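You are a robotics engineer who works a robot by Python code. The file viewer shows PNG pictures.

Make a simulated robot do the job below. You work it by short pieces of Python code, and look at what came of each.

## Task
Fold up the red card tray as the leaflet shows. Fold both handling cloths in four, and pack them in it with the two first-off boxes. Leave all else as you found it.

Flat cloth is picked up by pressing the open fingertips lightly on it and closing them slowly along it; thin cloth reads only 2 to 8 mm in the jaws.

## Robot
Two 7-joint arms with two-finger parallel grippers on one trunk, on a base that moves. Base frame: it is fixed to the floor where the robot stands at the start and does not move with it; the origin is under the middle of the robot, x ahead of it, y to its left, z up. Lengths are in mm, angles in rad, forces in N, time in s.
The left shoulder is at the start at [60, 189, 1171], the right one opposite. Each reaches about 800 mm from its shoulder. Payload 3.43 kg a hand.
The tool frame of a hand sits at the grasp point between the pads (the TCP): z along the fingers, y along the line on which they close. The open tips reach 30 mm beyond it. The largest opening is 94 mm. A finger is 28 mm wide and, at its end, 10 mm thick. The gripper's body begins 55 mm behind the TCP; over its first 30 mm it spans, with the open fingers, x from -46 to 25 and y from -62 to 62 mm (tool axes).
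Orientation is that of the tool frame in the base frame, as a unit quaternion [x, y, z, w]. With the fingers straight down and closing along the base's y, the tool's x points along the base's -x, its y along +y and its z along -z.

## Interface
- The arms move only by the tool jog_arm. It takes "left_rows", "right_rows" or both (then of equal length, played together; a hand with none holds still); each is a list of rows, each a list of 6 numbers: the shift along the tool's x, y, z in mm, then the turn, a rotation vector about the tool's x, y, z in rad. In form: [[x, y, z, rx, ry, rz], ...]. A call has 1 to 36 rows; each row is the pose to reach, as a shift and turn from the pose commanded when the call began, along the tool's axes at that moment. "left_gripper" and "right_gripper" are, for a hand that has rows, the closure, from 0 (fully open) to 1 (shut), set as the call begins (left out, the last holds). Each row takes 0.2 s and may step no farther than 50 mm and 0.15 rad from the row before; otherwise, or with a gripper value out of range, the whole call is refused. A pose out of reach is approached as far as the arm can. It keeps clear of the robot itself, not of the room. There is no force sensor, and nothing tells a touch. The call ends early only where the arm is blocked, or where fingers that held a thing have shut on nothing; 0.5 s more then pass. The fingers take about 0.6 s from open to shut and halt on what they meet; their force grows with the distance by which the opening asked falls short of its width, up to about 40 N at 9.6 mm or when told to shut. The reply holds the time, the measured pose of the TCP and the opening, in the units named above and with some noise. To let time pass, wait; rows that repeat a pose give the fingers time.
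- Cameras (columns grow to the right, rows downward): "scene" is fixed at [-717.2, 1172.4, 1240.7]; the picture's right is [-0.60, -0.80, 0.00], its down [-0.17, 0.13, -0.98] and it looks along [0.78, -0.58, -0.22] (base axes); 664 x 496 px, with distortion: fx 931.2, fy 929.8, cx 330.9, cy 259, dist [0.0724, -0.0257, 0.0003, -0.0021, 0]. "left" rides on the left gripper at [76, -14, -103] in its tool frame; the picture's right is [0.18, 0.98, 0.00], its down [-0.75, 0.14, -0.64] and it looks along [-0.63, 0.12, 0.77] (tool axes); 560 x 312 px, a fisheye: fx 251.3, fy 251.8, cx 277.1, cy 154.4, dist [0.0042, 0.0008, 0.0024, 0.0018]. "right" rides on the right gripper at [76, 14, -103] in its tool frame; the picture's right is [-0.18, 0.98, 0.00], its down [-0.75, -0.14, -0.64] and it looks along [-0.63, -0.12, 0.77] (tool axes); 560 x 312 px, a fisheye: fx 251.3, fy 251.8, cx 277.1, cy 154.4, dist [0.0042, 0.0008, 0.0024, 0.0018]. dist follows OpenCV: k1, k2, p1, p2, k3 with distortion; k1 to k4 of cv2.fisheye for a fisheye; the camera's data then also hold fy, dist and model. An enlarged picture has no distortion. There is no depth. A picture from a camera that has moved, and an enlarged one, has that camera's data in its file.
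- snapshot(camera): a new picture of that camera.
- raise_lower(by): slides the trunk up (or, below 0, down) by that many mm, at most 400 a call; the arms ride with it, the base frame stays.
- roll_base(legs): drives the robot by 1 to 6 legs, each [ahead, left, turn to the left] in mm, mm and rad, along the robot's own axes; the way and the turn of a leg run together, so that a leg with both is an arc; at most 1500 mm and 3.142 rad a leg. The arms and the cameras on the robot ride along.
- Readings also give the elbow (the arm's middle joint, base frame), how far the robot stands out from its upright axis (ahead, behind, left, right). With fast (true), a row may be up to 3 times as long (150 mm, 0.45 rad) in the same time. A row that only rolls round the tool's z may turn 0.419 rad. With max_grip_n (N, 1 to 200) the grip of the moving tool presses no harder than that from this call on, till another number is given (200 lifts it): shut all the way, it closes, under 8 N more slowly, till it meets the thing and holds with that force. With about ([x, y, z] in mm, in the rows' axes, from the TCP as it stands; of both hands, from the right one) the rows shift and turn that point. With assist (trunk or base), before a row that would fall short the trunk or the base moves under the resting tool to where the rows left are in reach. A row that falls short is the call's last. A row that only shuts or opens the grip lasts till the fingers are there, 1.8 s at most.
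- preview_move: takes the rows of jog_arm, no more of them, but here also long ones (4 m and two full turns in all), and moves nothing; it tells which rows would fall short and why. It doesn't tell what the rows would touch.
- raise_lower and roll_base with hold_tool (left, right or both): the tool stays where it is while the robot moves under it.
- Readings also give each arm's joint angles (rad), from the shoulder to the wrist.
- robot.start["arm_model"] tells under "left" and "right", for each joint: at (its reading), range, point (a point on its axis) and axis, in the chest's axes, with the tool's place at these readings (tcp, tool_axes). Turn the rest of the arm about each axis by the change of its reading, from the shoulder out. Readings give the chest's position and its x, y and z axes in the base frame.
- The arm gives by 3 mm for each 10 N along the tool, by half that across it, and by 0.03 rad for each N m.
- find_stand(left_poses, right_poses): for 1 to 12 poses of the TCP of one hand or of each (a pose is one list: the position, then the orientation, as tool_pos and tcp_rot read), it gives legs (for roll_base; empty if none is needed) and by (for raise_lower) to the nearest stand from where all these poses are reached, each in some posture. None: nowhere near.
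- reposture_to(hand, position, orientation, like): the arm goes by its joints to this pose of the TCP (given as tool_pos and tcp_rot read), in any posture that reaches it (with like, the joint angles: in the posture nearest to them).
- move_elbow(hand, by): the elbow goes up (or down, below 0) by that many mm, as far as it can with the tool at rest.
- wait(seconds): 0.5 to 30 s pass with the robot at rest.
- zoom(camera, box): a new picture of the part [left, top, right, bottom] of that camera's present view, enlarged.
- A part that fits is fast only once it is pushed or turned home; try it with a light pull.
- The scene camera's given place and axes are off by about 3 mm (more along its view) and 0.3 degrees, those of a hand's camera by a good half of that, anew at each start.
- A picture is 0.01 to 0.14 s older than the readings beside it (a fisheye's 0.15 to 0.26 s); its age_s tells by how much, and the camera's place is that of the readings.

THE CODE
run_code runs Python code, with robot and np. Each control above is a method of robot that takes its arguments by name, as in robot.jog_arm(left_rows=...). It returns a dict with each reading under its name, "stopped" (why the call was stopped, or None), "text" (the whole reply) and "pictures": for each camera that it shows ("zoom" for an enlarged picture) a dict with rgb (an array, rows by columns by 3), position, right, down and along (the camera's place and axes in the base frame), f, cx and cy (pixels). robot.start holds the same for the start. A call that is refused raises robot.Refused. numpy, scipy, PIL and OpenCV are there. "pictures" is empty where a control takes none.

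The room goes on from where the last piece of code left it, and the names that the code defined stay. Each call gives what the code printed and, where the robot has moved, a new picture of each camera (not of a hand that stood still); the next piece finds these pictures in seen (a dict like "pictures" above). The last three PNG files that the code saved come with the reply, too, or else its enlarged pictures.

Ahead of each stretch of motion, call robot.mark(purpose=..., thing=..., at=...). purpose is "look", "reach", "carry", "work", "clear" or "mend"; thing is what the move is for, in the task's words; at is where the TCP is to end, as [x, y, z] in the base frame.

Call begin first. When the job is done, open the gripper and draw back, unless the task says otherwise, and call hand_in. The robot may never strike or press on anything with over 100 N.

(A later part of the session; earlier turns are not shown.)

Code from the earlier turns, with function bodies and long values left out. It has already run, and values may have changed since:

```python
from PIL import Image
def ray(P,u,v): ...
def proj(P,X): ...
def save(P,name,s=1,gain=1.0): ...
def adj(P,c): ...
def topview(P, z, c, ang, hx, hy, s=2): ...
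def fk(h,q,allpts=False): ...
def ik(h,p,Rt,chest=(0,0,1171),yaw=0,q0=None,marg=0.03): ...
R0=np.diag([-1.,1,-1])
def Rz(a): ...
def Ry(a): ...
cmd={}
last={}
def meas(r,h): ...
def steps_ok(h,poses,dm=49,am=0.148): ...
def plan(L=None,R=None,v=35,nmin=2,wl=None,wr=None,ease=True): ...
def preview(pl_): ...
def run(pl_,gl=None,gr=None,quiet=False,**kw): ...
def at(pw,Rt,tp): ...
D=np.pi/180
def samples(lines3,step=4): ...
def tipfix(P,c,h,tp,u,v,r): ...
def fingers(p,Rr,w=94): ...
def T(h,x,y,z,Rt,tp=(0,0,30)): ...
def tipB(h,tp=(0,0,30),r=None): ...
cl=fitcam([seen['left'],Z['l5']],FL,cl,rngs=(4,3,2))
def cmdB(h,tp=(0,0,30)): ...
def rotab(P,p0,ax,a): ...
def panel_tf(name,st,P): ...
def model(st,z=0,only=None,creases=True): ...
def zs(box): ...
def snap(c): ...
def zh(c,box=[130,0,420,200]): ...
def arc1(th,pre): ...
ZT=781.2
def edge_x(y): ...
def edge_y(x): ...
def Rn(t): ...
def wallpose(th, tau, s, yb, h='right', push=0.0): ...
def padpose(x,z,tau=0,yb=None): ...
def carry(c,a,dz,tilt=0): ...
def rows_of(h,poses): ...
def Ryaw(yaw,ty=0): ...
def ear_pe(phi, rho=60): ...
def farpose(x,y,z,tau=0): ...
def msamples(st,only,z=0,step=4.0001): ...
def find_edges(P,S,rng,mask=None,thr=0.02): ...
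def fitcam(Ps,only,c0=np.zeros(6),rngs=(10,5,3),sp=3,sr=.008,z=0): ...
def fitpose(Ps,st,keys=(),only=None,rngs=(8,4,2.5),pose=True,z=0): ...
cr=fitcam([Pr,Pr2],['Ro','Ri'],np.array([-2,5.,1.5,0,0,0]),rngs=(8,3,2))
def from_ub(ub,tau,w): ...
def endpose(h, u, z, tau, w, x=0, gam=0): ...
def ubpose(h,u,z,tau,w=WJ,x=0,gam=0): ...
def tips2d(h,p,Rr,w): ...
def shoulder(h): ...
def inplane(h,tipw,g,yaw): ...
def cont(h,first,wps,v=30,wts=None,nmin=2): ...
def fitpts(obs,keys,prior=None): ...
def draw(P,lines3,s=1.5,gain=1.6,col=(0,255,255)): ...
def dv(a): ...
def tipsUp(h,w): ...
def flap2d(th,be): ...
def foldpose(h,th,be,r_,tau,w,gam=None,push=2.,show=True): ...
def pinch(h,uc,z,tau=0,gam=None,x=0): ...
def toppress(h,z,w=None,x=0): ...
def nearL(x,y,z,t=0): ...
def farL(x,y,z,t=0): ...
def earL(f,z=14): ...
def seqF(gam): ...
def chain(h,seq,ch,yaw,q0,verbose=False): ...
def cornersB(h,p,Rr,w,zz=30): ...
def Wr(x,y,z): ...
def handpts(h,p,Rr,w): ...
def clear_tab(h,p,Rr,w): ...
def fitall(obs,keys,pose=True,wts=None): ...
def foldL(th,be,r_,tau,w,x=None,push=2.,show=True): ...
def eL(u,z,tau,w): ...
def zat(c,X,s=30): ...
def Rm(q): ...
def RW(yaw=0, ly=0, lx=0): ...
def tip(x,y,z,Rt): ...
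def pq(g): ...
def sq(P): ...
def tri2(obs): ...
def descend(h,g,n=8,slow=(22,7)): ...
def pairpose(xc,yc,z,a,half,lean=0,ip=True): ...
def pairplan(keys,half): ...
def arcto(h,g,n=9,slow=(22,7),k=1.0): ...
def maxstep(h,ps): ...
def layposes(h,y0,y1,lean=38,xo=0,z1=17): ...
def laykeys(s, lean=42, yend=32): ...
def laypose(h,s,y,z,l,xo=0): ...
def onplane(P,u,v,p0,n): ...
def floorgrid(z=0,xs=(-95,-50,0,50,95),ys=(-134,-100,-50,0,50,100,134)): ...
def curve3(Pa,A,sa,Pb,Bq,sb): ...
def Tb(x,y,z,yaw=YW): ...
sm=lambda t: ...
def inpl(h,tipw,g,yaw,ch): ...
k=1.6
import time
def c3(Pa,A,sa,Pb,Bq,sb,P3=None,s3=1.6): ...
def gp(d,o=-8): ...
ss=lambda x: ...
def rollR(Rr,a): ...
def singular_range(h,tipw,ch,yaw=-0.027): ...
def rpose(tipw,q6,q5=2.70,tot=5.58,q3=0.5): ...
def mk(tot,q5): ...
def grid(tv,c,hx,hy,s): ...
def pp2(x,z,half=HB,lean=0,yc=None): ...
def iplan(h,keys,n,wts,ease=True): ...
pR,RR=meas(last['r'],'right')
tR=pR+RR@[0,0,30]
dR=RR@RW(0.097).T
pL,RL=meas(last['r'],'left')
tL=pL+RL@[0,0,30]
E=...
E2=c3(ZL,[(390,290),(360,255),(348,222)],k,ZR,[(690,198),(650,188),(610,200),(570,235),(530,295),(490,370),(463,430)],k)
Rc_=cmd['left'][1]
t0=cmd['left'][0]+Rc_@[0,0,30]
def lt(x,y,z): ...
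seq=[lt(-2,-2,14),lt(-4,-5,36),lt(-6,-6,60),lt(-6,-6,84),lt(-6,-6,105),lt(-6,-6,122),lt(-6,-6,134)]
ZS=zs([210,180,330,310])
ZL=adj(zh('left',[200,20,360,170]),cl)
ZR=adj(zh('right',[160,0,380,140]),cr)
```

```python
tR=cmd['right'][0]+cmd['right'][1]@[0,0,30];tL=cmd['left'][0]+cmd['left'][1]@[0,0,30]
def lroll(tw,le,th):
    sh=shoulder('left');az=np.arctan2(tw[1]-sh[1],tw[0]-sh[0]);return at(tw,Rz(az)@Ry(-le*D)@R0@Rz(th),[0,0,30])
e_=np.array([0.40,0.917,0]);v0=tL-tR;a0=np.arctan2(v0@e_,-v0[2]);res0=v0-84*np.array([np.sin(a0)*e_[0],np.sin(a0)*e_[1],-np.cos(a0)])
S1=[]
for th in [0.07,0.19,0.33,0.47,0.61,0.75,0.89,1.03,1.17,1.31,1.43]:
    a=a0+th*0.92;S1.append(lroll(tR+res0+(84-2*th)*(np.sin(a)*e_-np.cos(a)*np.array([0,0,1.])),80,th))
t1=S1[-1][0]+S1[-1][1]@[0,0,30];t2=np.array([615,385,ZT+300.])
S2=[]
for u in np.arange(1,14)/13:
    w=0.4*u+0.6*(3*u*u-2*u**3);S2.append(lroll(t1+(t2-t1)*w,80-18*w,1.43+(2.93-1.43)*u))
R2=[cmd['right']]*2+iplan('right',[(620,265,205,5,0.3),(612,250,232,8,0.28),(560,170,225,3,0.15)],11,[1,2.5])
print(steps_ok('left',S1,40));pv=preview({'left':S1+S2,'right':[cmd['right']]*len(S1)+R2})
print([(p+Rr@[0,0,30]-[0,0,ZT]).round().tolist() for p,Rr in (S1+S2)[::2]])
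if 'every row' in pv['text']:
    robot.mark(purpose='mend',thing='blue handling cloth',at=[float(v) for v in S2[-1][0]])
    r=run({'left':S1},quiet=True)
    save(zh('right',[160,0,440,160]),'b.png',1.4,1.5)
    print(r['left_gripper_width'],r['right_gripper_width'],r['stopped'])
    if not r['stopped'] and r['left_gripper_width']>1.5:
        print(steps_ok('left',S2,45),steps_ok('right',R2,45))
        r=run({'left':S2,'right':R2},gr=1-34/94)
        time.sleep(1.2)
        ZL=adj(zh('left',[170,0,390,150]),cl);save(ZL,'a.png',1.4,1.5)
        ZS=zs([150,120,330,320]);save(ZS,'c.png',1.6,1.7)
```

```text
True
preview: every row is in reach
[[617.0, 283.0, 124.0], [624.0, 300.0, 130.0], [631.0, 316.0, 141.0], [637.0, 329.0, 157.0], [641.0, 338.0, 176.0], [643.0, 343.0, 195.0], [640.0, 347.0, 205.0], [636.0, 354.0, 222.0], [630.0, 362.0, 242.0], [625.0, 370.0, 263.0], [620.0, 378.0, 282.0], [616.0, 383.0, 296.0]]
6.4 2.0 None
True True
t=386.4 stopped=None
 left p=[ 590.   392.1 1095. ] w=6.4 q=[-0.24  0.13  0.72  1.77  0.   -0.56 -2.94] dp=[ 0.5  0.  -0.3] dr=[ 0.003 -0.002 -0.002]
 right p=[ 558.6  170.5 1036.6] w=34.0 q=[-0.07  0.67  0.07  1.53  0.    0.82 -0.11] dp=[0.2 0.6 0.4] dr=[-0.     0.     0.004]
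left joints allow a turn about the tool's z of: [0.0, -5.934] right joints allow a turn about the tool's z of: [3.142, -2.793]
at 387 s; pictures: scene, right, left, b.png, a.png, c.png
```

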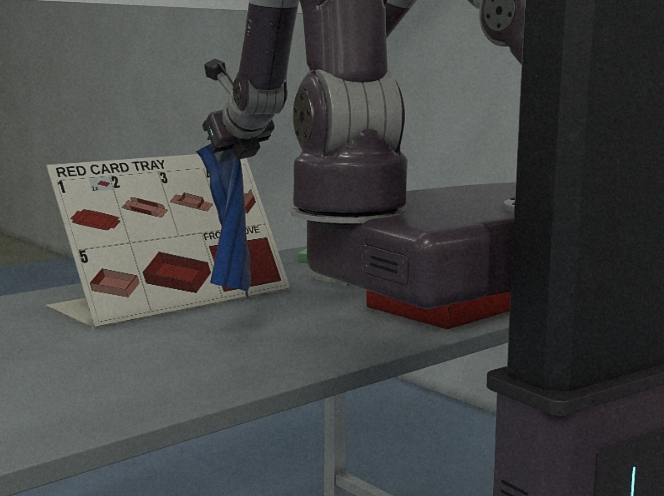

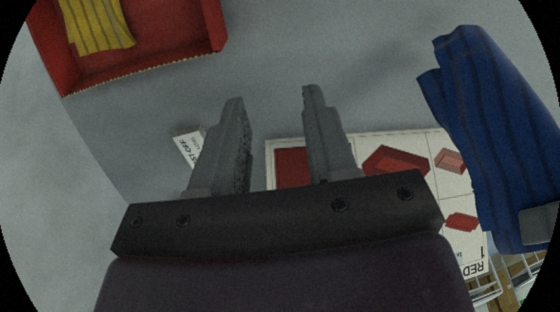

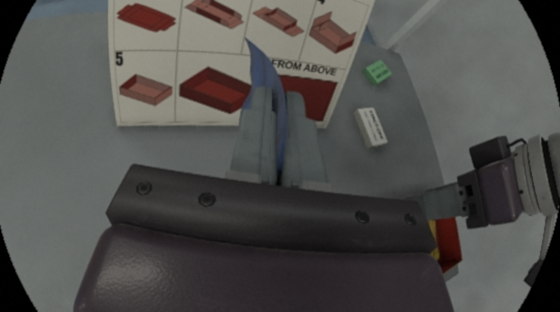

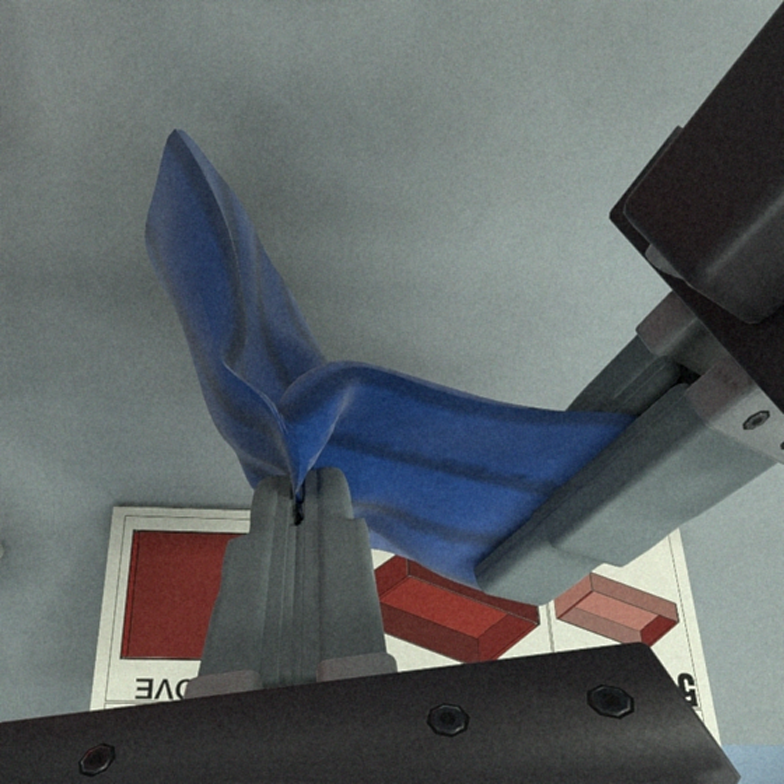

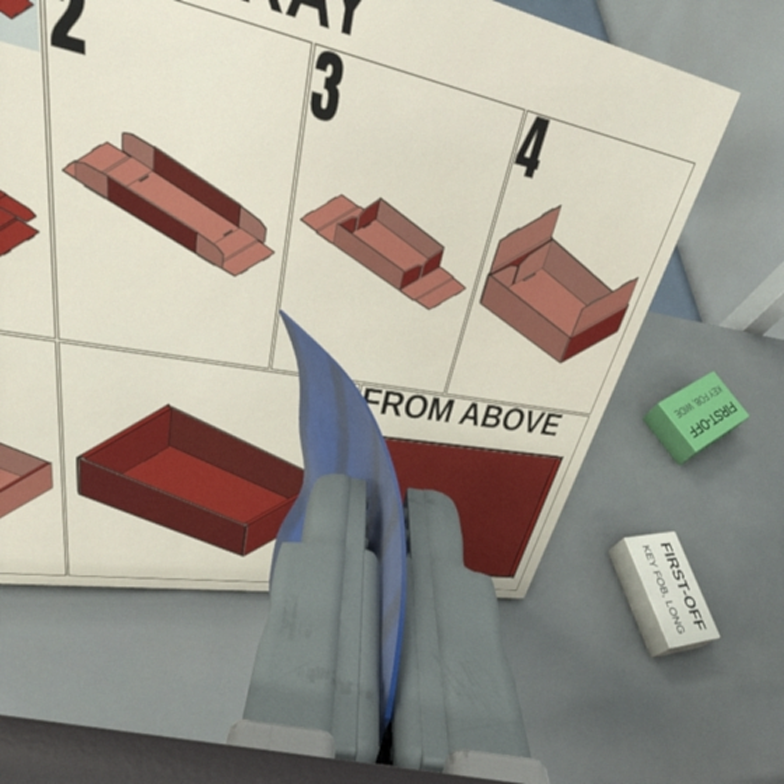

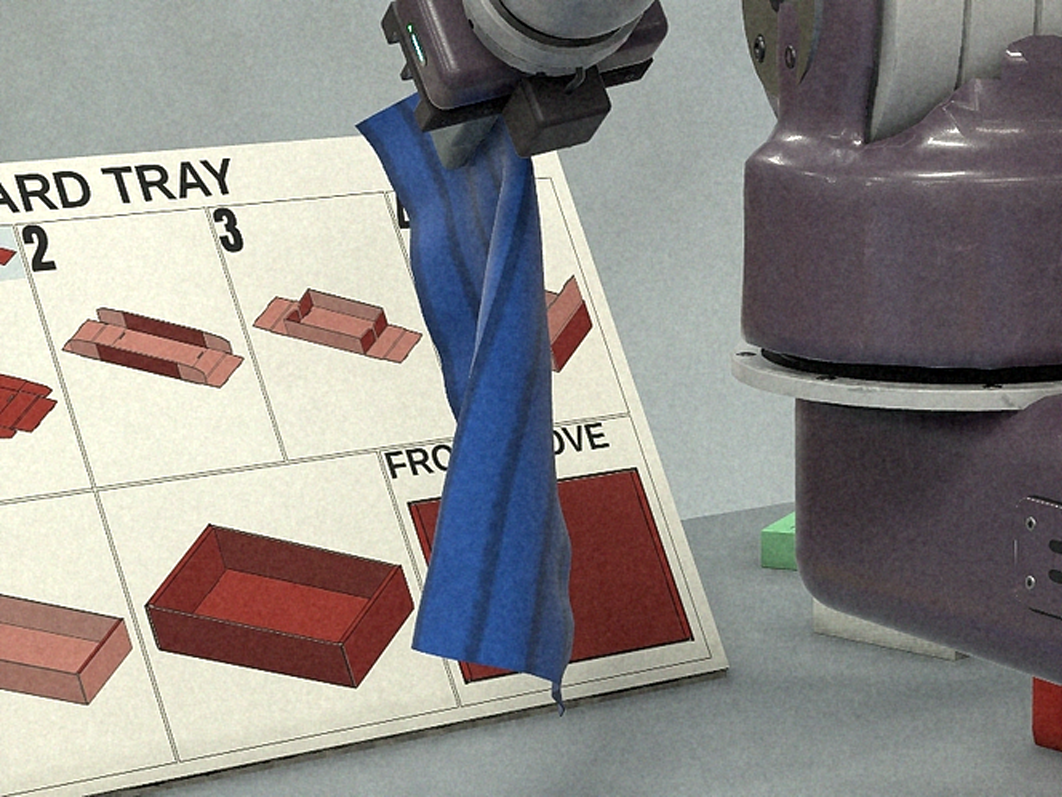

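```python
ZR=adj(zh('right',[400,10,545,260]),cr);save(ZR,'a.png',1.7,1.7)
ZR2=adj(zh('right',[405,10,520,130]),cr);save(ZR2,'b.png',1.6,1.8)
ZS=zs([195,225,275,305]);save(ZS,'c.png',1.6,1.7)
```

```text
at 387 s; pictures: a.png, b.png, c.png
```

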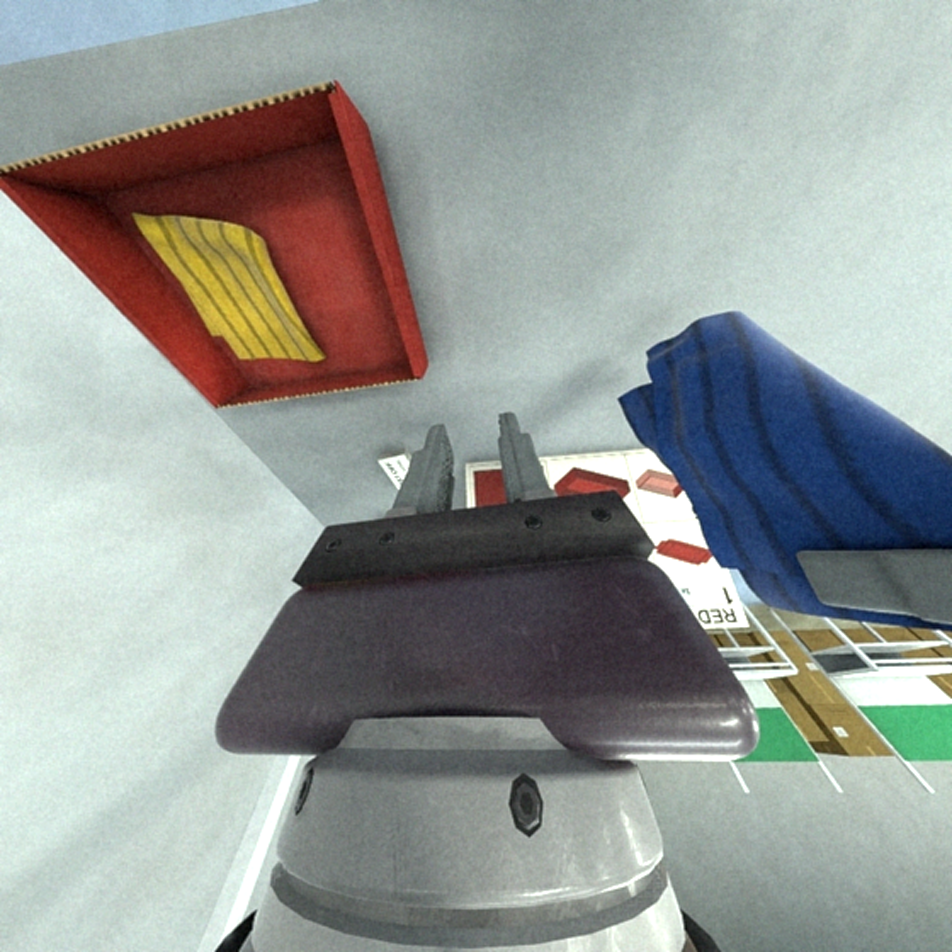

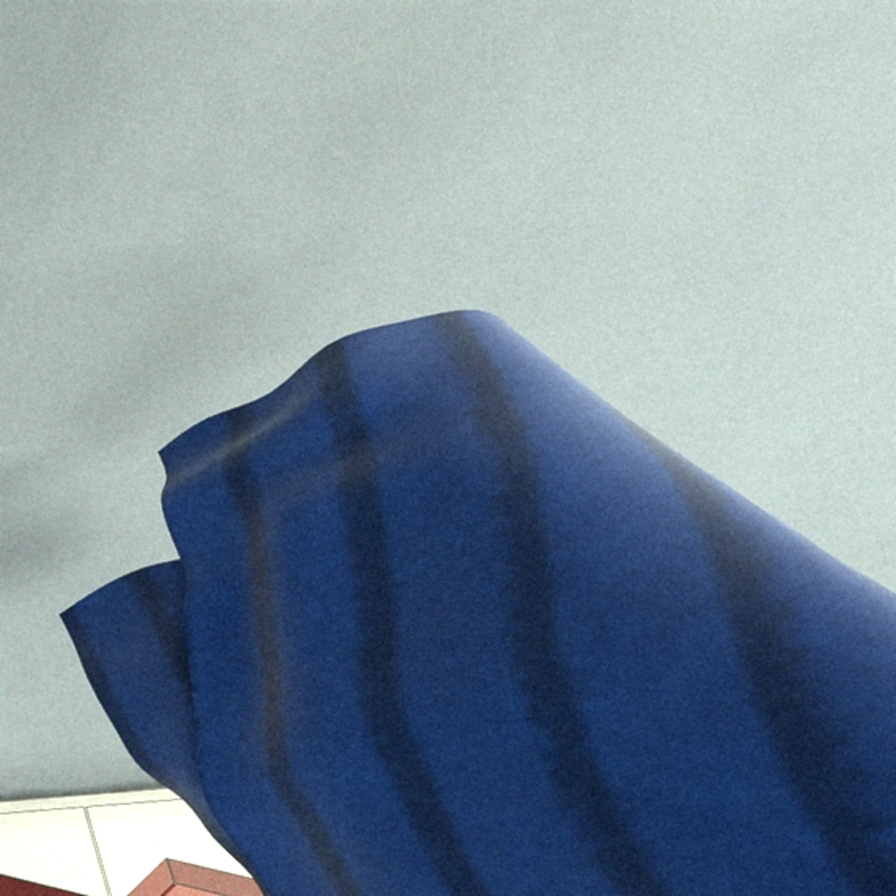

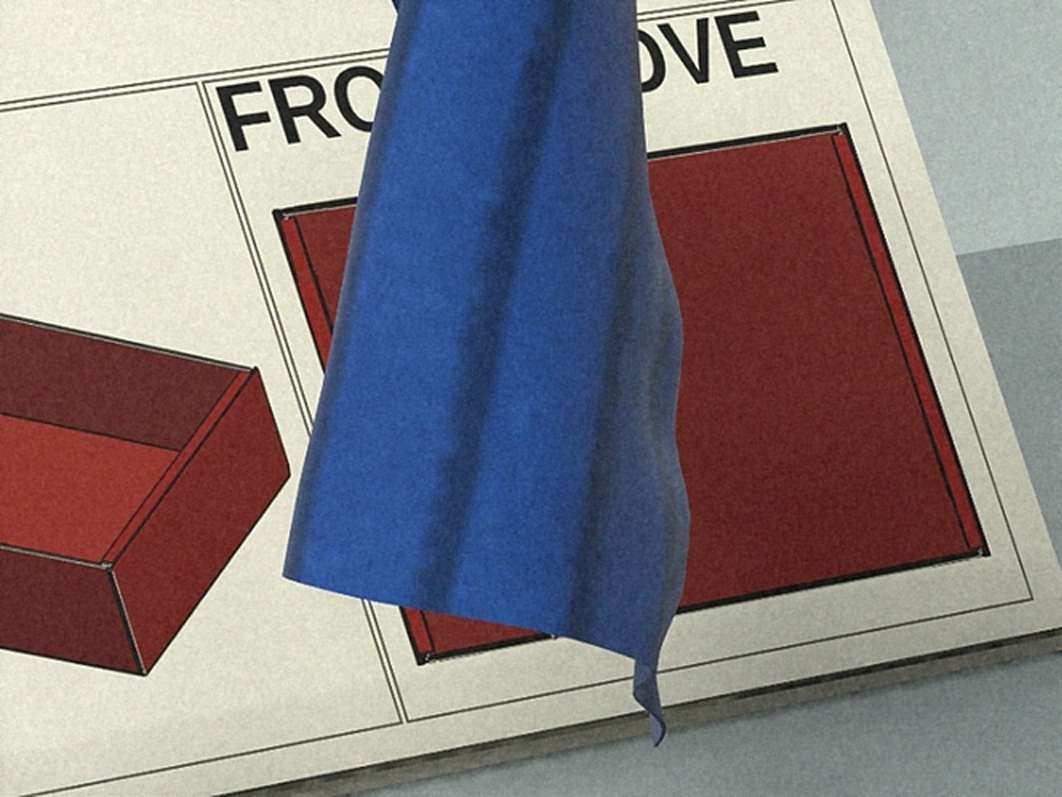

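```python
tL=cmd['left'][0]+cmd['left'][1]@[0,0,30]
for n,o in {'A-low':[(ZR2,160/k,452/k),(ZS,658/k,747/k)],'B-low':[(ZR2,62/k,612/k),(ZS,658/k,747/k)],'B-peek':[(ZR2,62/k,612/k),(ZS,556/k,637/k)],'stripe3':[(ZR2,455/k,311/k),(ZS,580/k,640/k)],'stripe3b':[(ZR2,455/k,311/k),(ZS,640/k,660/k)]}.items():
    Xp,e=tri2(o);print(n,(Xp-[0,0,ZT]).round(),(Xp-tL).round(),round(e,1))
o_=ZS['position'];d_=ray(ZS,284/k,576/k);d_=d_[1] if isinstance(d_,tuple) else d_
for x in (540,560,580,600):
    Xp=o_+d_*(x-o_[0])/d_[0];print((Xp-[0,0,ZT]).round(),(proj(ZR2,Xp)[0]*k).round())
ZR3=adj(zh('right',[450,120,550,260]),cr);save(ZR3,'a.png',1.6,1.8)
ZS2=zs([185,125,265,215]);save(ZS2,'c.png',1.6,1.7)
```

```text
A-low [549. 381.  62.] [ -66.   -4. -238.] 0.1
B-low [598. 361.  56.] [ -17.  -24. -244.] 12.0
B-peek [604. 367.  67.] [ -11.  -18. -233.] 0.7
stripe3 [508. 422.  95.] [-107.   37. -205.] 0.6
stripe3b [505. 417.  95.] [-110.   32. -205.] 5.3
[540. 456. 104.] [518. 444.]
[560. 445.  98.] [415. 511.]
[580. 433.  93.] [326. 570.]
[600. 422.  87.] [248. 621.]
at 387 s; pictures: a.png, c.png
```

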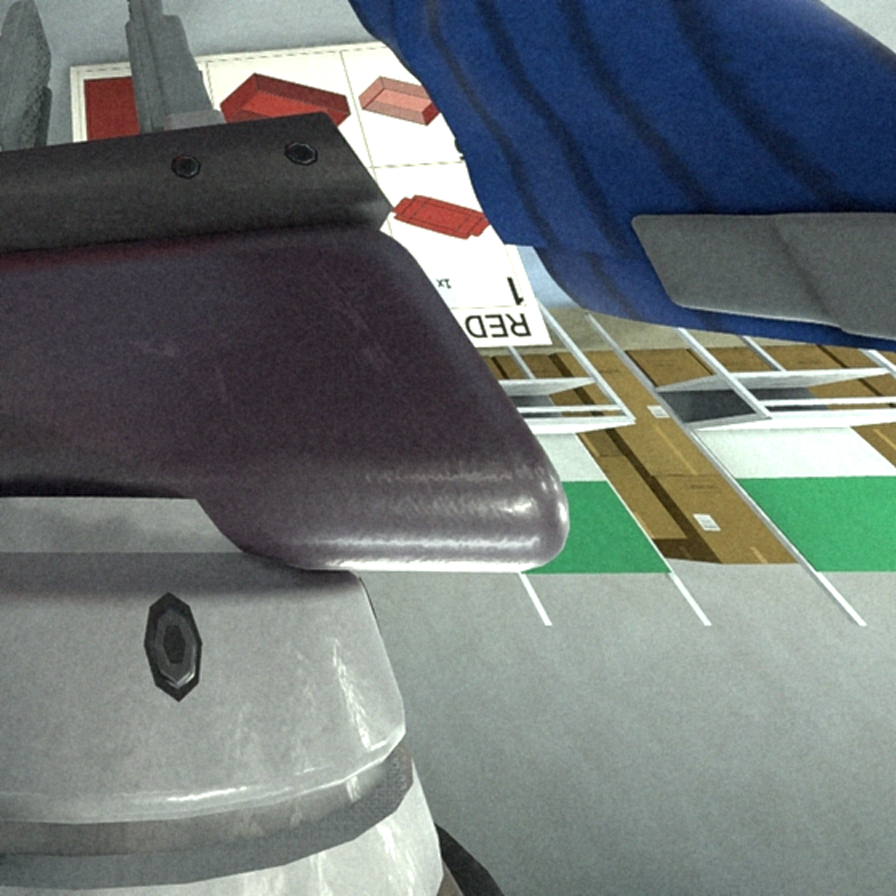

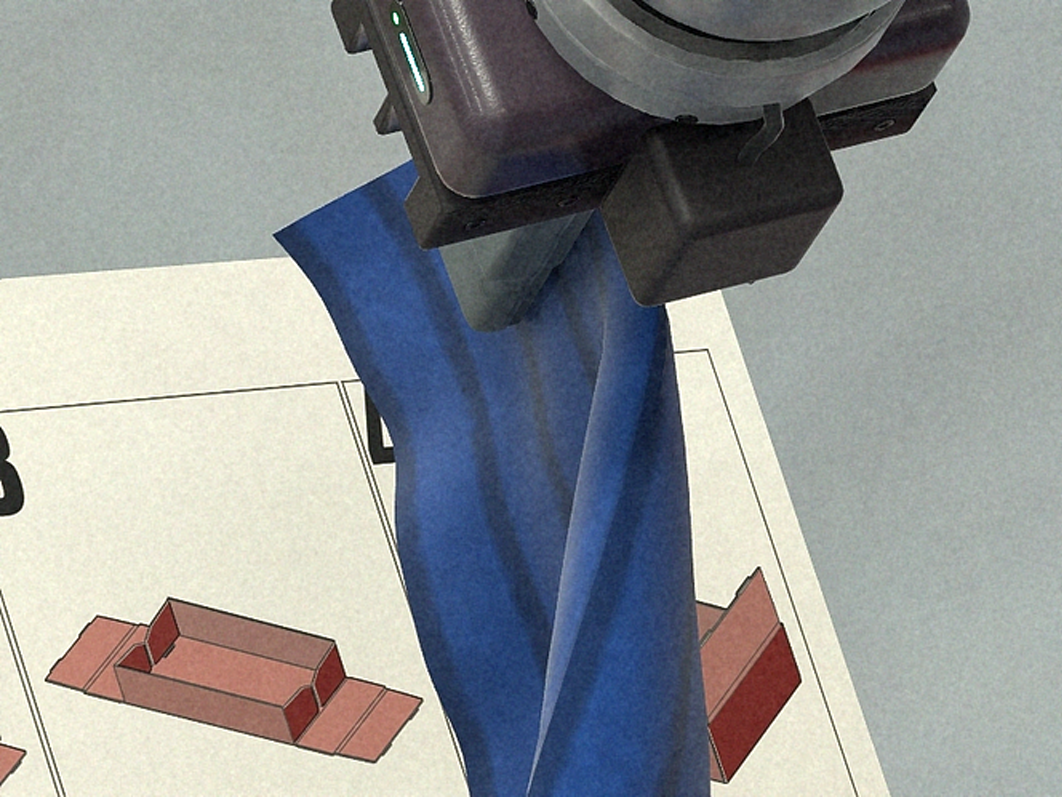

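```python
t2=np.array([615,385,ZT+300.]);t3=np.array([615,380,ZT+312.])
seq=[lroll(t2+(t3-t2)*u,62+26*u,2.93+0.04*u) for u in (0.1,0.3,0.55,0.8,0.95,1.0)]
pv=preview({'left':seq})
if 'every row' in pv['text']:
    robot.mark(purpose='mend',thing='blue handling cloth',at=[float(v) for v in seq[-1][0]])
    r=run({'left':seq});time.sleep(1.5)
    save(snap('right'),'a.png',2,1.6)
    ZR2=adj(zh('right',[395,20,520,150]),cr);save(ZR2,'b.png',1.6,1.8)
    ZS=zs([150,120,330,320]);save(ZS,'c.png',1.6,1.7)
```

```text
preview: every row is in reach
t=389.0 stopped=None
 left p=[ 585.9  387.5 1093.8] w=6.4 q=[-0.25  0.24  0.95  1.69  0.   -1.28 -2.97] dp=[-0.3 -0.8 -0.4] dr=[-0.001 -0.002  0.002]
 right p=[ 558.4  170.4 1036.7] w=34.0 q=[-0.07  0.67  0.07  1.53  0.    0.82 -0.11] dp=[-0.   0.5  0.5] dr=[-0.     0.     0.004]
left joints allow a turn about the tool's z of: [0.0, -5.934]
at 389 s; pictures: scene, left, a.png, b.png, c.png
```

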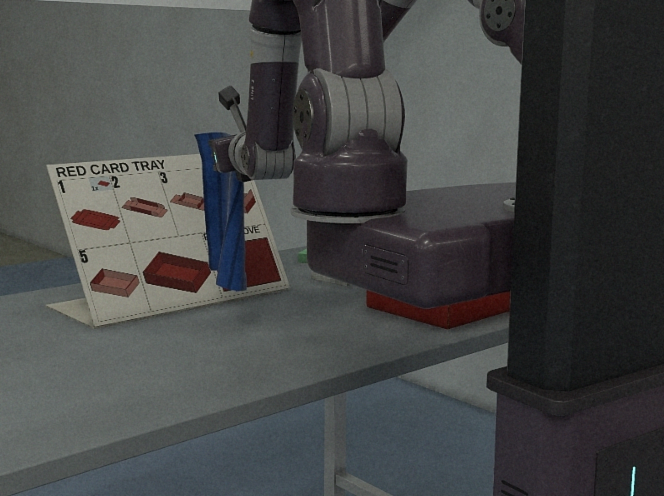

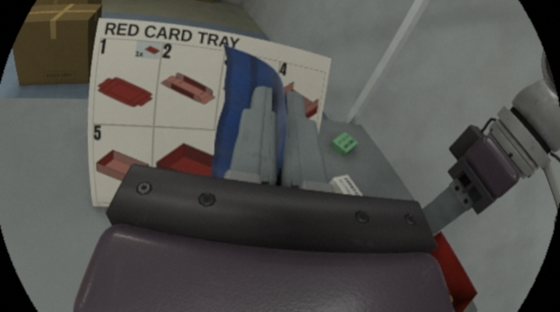

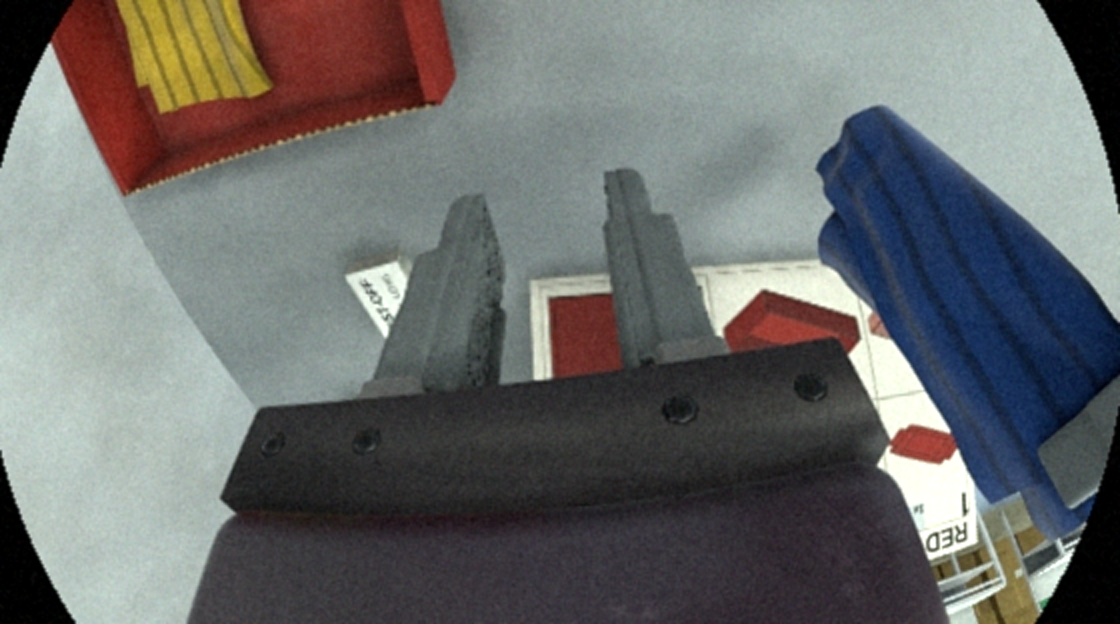

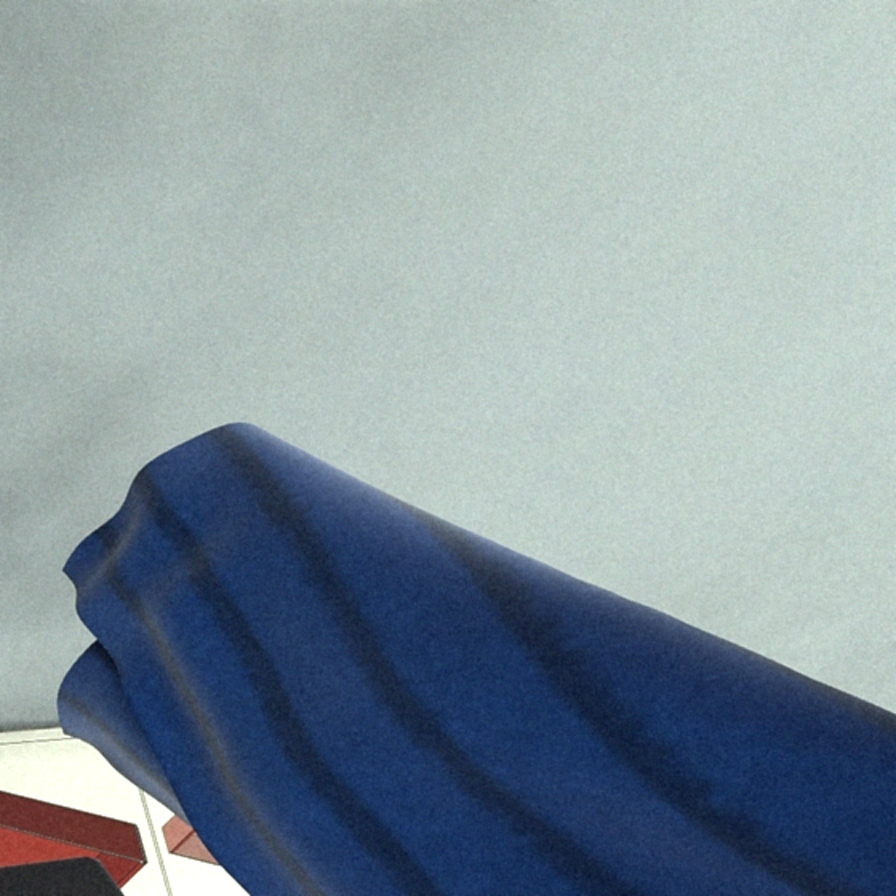

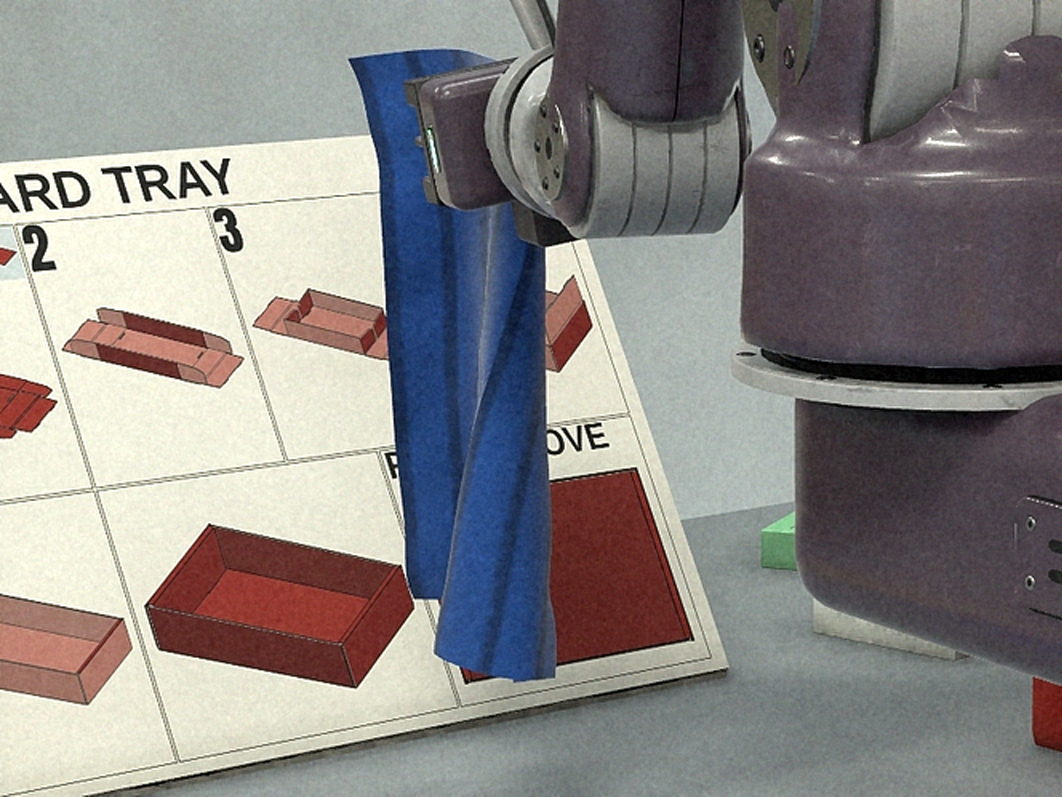

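```python
tL=cmd['left'][0]+cmd['left'][1]@[0,0,30]
ZS=zs([200,240,260,300]);save(ZS,'c.png',1.6,1.8)
ZR2=adj(zh('right',[400,40,470,140]),cr);save(ZR2,'b.png',1.6,1.9)
ZL=adj(zh('left',[190,30,330,190]),cl);save(ZL,'a.png',1.6,1.6)
```

```text
at 389 s; pictures: c.png, b.png, a.png
```

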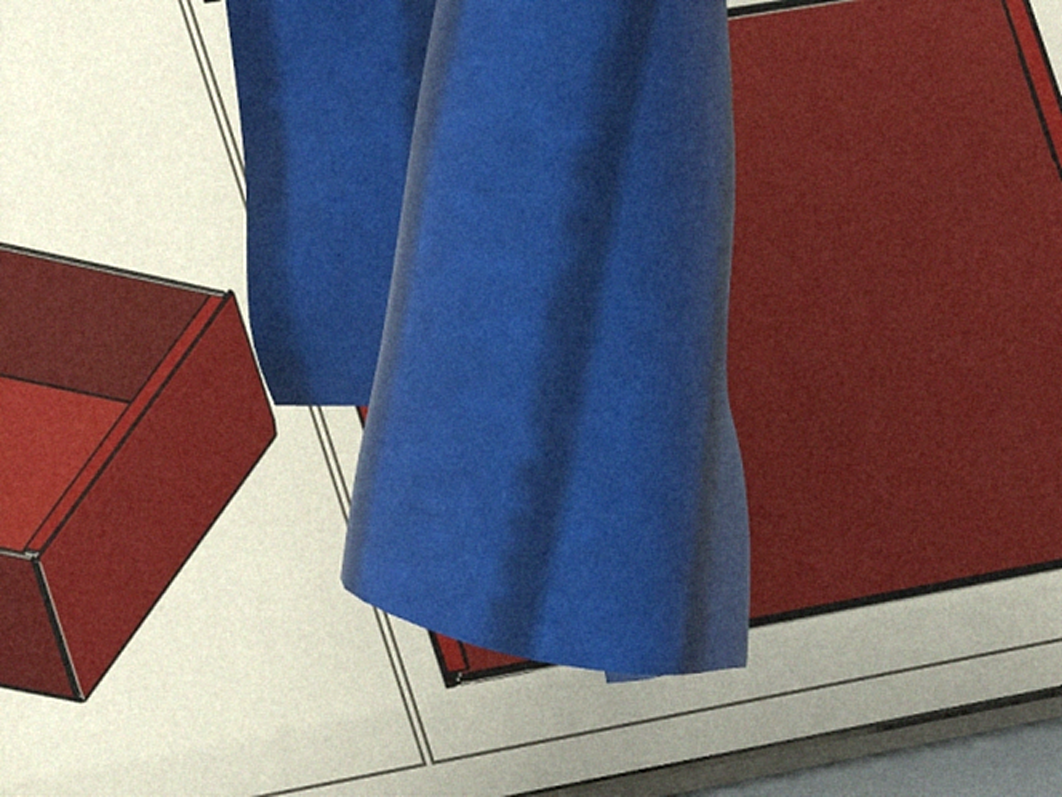

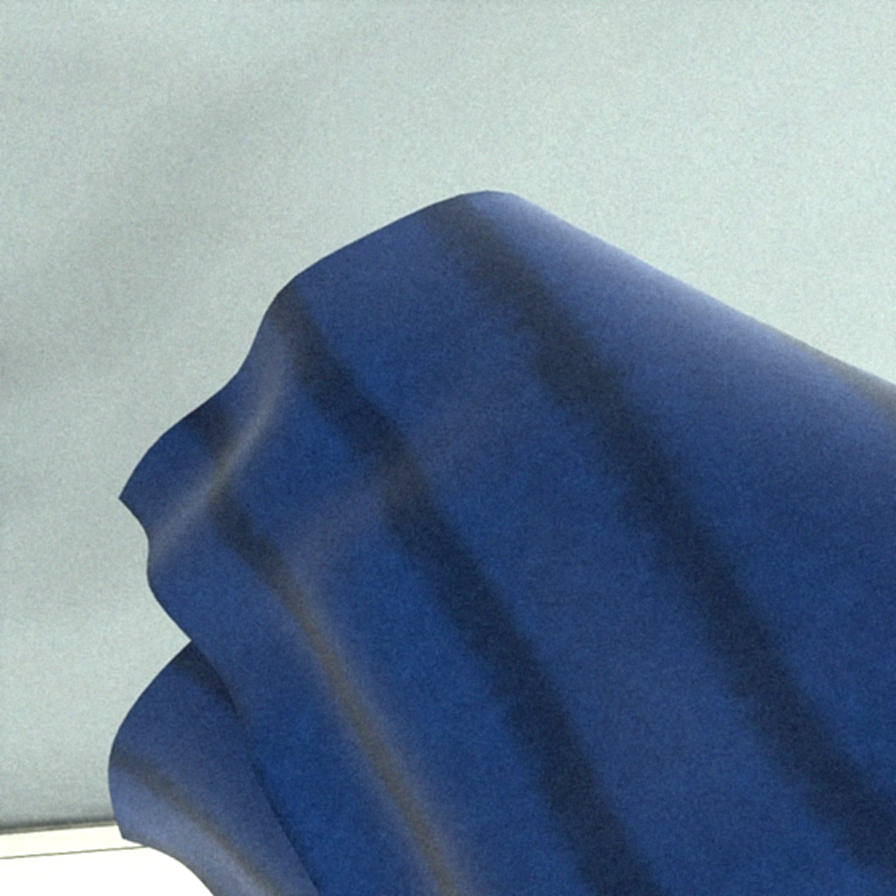

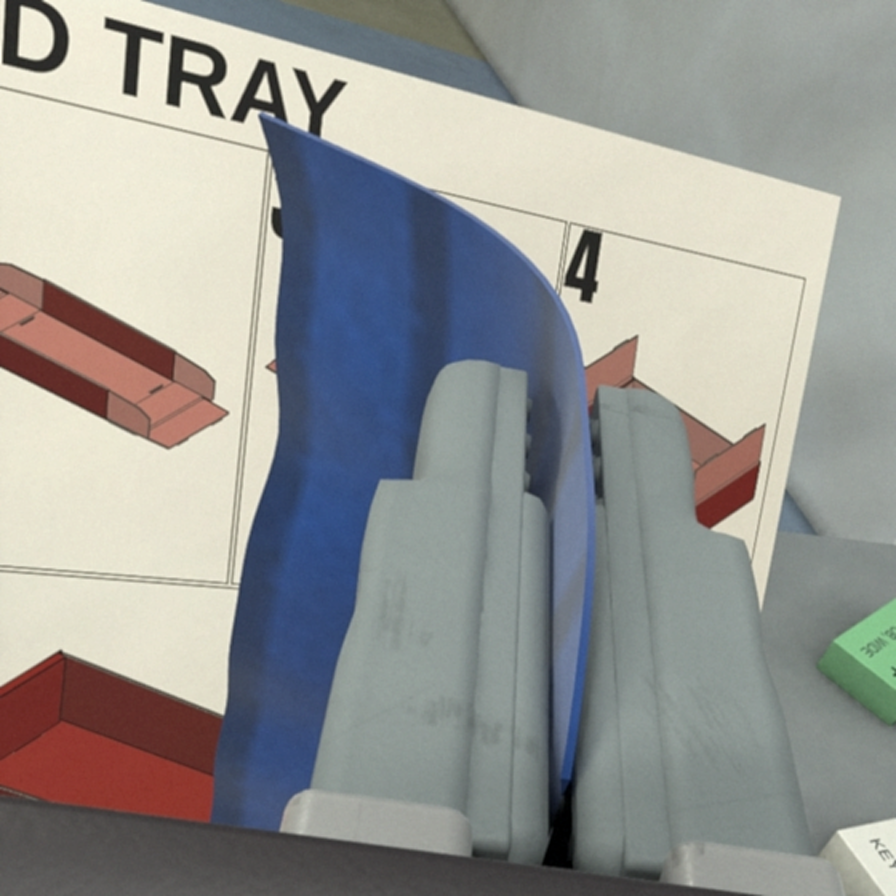

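```python
for n,o in {'A':[(ZR2,120/k,497/k),(ZS,607/k,683/k)],'B':[(ZR2,122/k,836/k),(ZS,272/k,404/k)],'s3':[(ZR2,445/k,203/k),(ZS,695/k,673/k)],'s2':[(ZR2,288/k,285/k),(ZS,745/k,667/k)]}.items():
    Xp,e=tri2(o);print(n,(Xp-[0,0,ZT]).round(),(Xp-tL).round(),round(e,1))
S3,_=tri2([(ZR2,445/k,203/k),(ZS,695/k,673/k)])
for uv,L_ in(((515,648),24.6),((343,583),50)):
    o_=ZS['position'];d_=ray(ZS,uv[0]/k,uv[1]/k);d_=d_[1] if isinstance(d_,tuple) else d_
    t_=(S3-o_)@d_;dd=np.linalg.norm(o_+t_*d_-S3);s_=np.sqrt(max(0,L_**2-dd**2));print(uv,round(dd),[(o_+(t_+a*s_)*d_-tL).round() for a in(-1,1)])
```

```text
A [619. 361.  58.] [   4.  -19. -254.] 0.7
B [684. 373.  85.] [  69.   -7. -227.] 0.9
s3 [560. 384.  76.] [ -55.    4. -236.] 0.1
s2 [575. 368.  71.] [ -40.  -12. -241.] 0.3
(515, 648) 22 [array([ -51.,   28., -230.]), array([ -34.,   18., -235.])]
(343, 583) 45 [array([ -49.,   51., -219.]), array([ -12.,   30., -229.])]
at 389 s; pictures: none, as the robot has not moved
```

```python
r=last['r'];chs=np.array(r['chest position']);ql=np.array(r['left_joint angles']);qr=np.array(r['right_joint angles']);print(chs)
shR=shoulder('right')
for x,y,z in [(620,330,0),(650,330,0),(680,330,0),(640,400,0),(620,330,70),(650,330,70)]:
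    p,Rr=inplane('right',np.array([x,y,ZT+z]),0,0);q,e=ik('right',p,Rr,chest=chs,yaw=-0.027,q0=qr);print('R',x,y,z,round(np.hypot(x-shR[0],y-shR[1])),q.round(2),round(e,1))
def lp(x,y,z,az,le,th=2.97): return at([x,y,ZT+z],Rz(az*D)@Ry(-le*D)@R0@Rz(th),[0,0,30])
for x,y,z,az,le in [(600,400,260,-45,85),(520,330,150,-50,85),(430,255,42,-50,82),(430,255,42,-60,82),(420,280,42,-70,82),(440,240,42,-40,82)]:
    p,Rr=lp(x,y,z,az,le);q,e=ik('left',p,Rr,chest=chs,yaw=-0.027,q0=ql)
    P_=fk('left',q,True)[2];print('L',x,y,z,az,le,q.round(2),round(e,1),'wrist',(Rz(-0.027)@P_[5]+chs-[0,0,ZT]).round(),'elbow',(Rz(-0.027)@P_[3]+chs-[0,0,ZT]).round())
```

```text
[  34.2  340.9 1172.7]
R 620 330 0 562 [-0.35  1.65 -0.21  0.77  0.    0.93  0.32] 1.9
R 650 330 0 591 [-0.34  1.7  -0.21  0.66  0.    0.93  0.31] 17.5
R 680 330 0 619 [-0.32  1.74 -0.21  0.55  0.    0.93  0.29] 34.4
R 640 400 0 607 [-0.45  1.72 -0.21  0.6   0.    0.93  0.42] 26.7
R 620 330 70 562 [-0.35  1.44 -0.21  0.98  0.    0.93  0.32] 2.9
R 650 330 70 591 [-0.34  1.48 -0.21  0.87  0.    0.93  0.31] 16.8
L 600 400 260 -45 85 [ 0.14  0.48  0.87  1.53 -0.93 -1.33 -2.76] 0.0 wrist [434. 566. 280.] elbow [333. 554. 533.]
L 520 330 150 -50 85 [-0.04  0.65  1.21  1.29 -0.8  -1.49 -2.97] 0.0 wrist [369. 509. 170.] elbow [336. 512. 441.]
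L 430 255 42 -50 82 [-0.45  0.87  1.63  0.7  -0.39 -1.49 -2.97] 4.4 wrist [282. 433.  74.] elbow [266. 441. 346.]
L 430 255 42 -60 82 [-0.29  0.89  1.59  0.66 -0.73 -1.43 -2.97] 0.0 wrist [314. 457.  75.] elbow [282. 467. 345.]
L 420 280 42 -70 82 [-0.09  0.94  1.46  0.75 -1.1  -1.43 -2.97] 0.0 wrist [340. 499.  75.] elbow [307. 503. 345.]
L 440 240 42 -40 82 [-0.68  1.09  1.1   1.21  0.01 -1.69 -2.97] 0.0 wrist [262. 390.  75.] elbow [289. 367. 345.]
at 389 s; pictures: none, as the robot has not moved
```

```python
u_=np.array([np.cos(35*D),np.sin(35*D)]);endp=np.array([422,226.]);st=endp+215*u_
def key(s,z,le,th,az=-55): return lp(*(st-s*u_),z,az,le,th)
Lk=[lp(612,368,302,-35,87,3.0),key(-6,280,86,3.02),key(8,256,85,3.02),key(30,235,85,3.02),key(55,212,85,3.0),key(85,185,84,2.98),key(120,150,84,2.96),key(155,112,83,2.95),key(185,78,82,2.93),key(205,56,81,2.92),key(215,44,80,2.92)]
pl=plan(L=Lk,v=24);print(len(pl['left']));pv=preview(pl)
Q,e,m=chain('left',pl['left'],chs,-0.027,ql);print(Q[::3].round(2),round(e,1),m.round(2))
p,Rr=pl['left'][-1]
print('body low z',min((p+Rr@np.array([x,y,z]))[2]-ZT for x in(-46,25) for y in(-62,62) for z in(-55,-85)))
```

```text
26
preview: every row is in reach
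[[-0.22  0.25  0.95  1.68 -0.08 -1.27 -2.95]
 [-0.1   0.29  0.93  1.65 -0.41 -1.27 -2.88]
 [ 0.02  0.4   0.87  1.54 -0.81 -1.28 -2.77]
 [ 0.05  0.53  0.85  1.44 -1.03 -1.31 -2.75]
 [-0.03  0.59  0.95  1.46 -0.92 -1.39 -2.89]
 [-0.14  0.67  1.04  1.44 -0.79 -1.47 -2.97]
 [-0.26  0.67  1.32  1.18 -0.67 -1.48 -2.97]
 [-0.38  0.78  1.4   1.04 -0.55 -1.5  -2.97]
 [-0.48  0.89  1.39  0.98 -0.45 -1.51 -2.97]] 0.0 [1.75 0.56 0.26 0.89 1.81 0.5  0.03]
body low z 1.1470474802133594
at 389 s; pictures: scene
```

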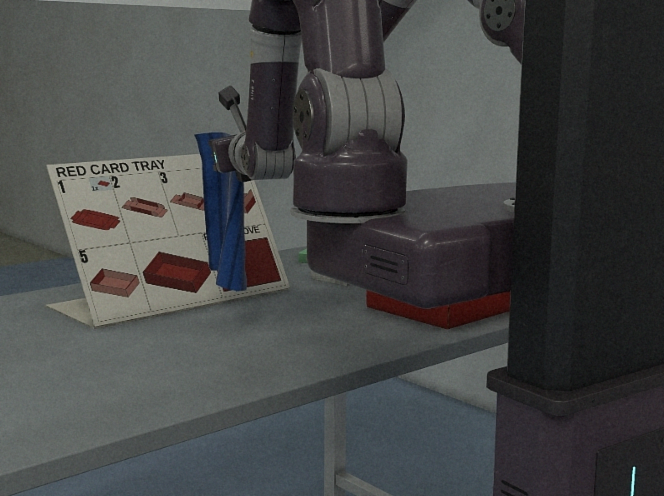

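```python
Lk=[lp(612,368,302,-35,87,3.0),key(-6,280,86,3.02),key(8,256,85,3.02),key(30,235,85,3.02),key(55,212,84,3.0),key(85,185,82,2.98),key(120,150,80,2.96),key(155,113,78,2.95),key(185,81,76,2.94),key(203,63,75,2.94),key(212,55,74,2.94)]
pl=plan(L=Lk,v=26);print(len(pl['left']));pv=preview(pl)
p,Rr=pl['left'][-1]
print('body low z',min((p+Rr@np.array([x,y,z]))[2]-ZT for x in(-46,25) for y in(-62,62) for z in(-55,-85)))
if 'every row' in pv['text']:
    robot.mark(purpose='mend',thing='blue handling cloth',at=[float(v) for v in p])
    r=run(pl)
    ZS=zs([190,260,420,380]);save(ZS,'c.png',1.6,1.6)
    ZR=adj(zh('right',[230,0,480,120]),cr);save(ZR,'b.png',1.5,1.5)
    Image.fromarray(grid(topview(ZR,ZT+4,[530,290],0,160,170,2.5),[530,290],160,170,2.5)).save('a.png')
```

```text
23
preview: every row is in reach
body low z 23.17324838821935
t=394.2 stopped=None
 left p=[407.3 251.3 844.4] w=6.4 q=[-0.5   0.82  1.23  1.26 -0.41 -1.46 -3.02] dp=[-0.6 -0.  -0.1] dr=[ 0.002 -0.005  0.002]
 right p=[ 558.3  169.7 1036.6] w=34.0 q=[-0.07  0.67  0.06  1.54  0.    0.82 -0.11] dp=[-0.1 -0.2  0.4] dr=[-0.     0.     0.004]
left joints allow a turn about the tool's z of: [0.0, -6.109]
at 395 s; pictures: scene, left, c.png, b.png, a.png
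```

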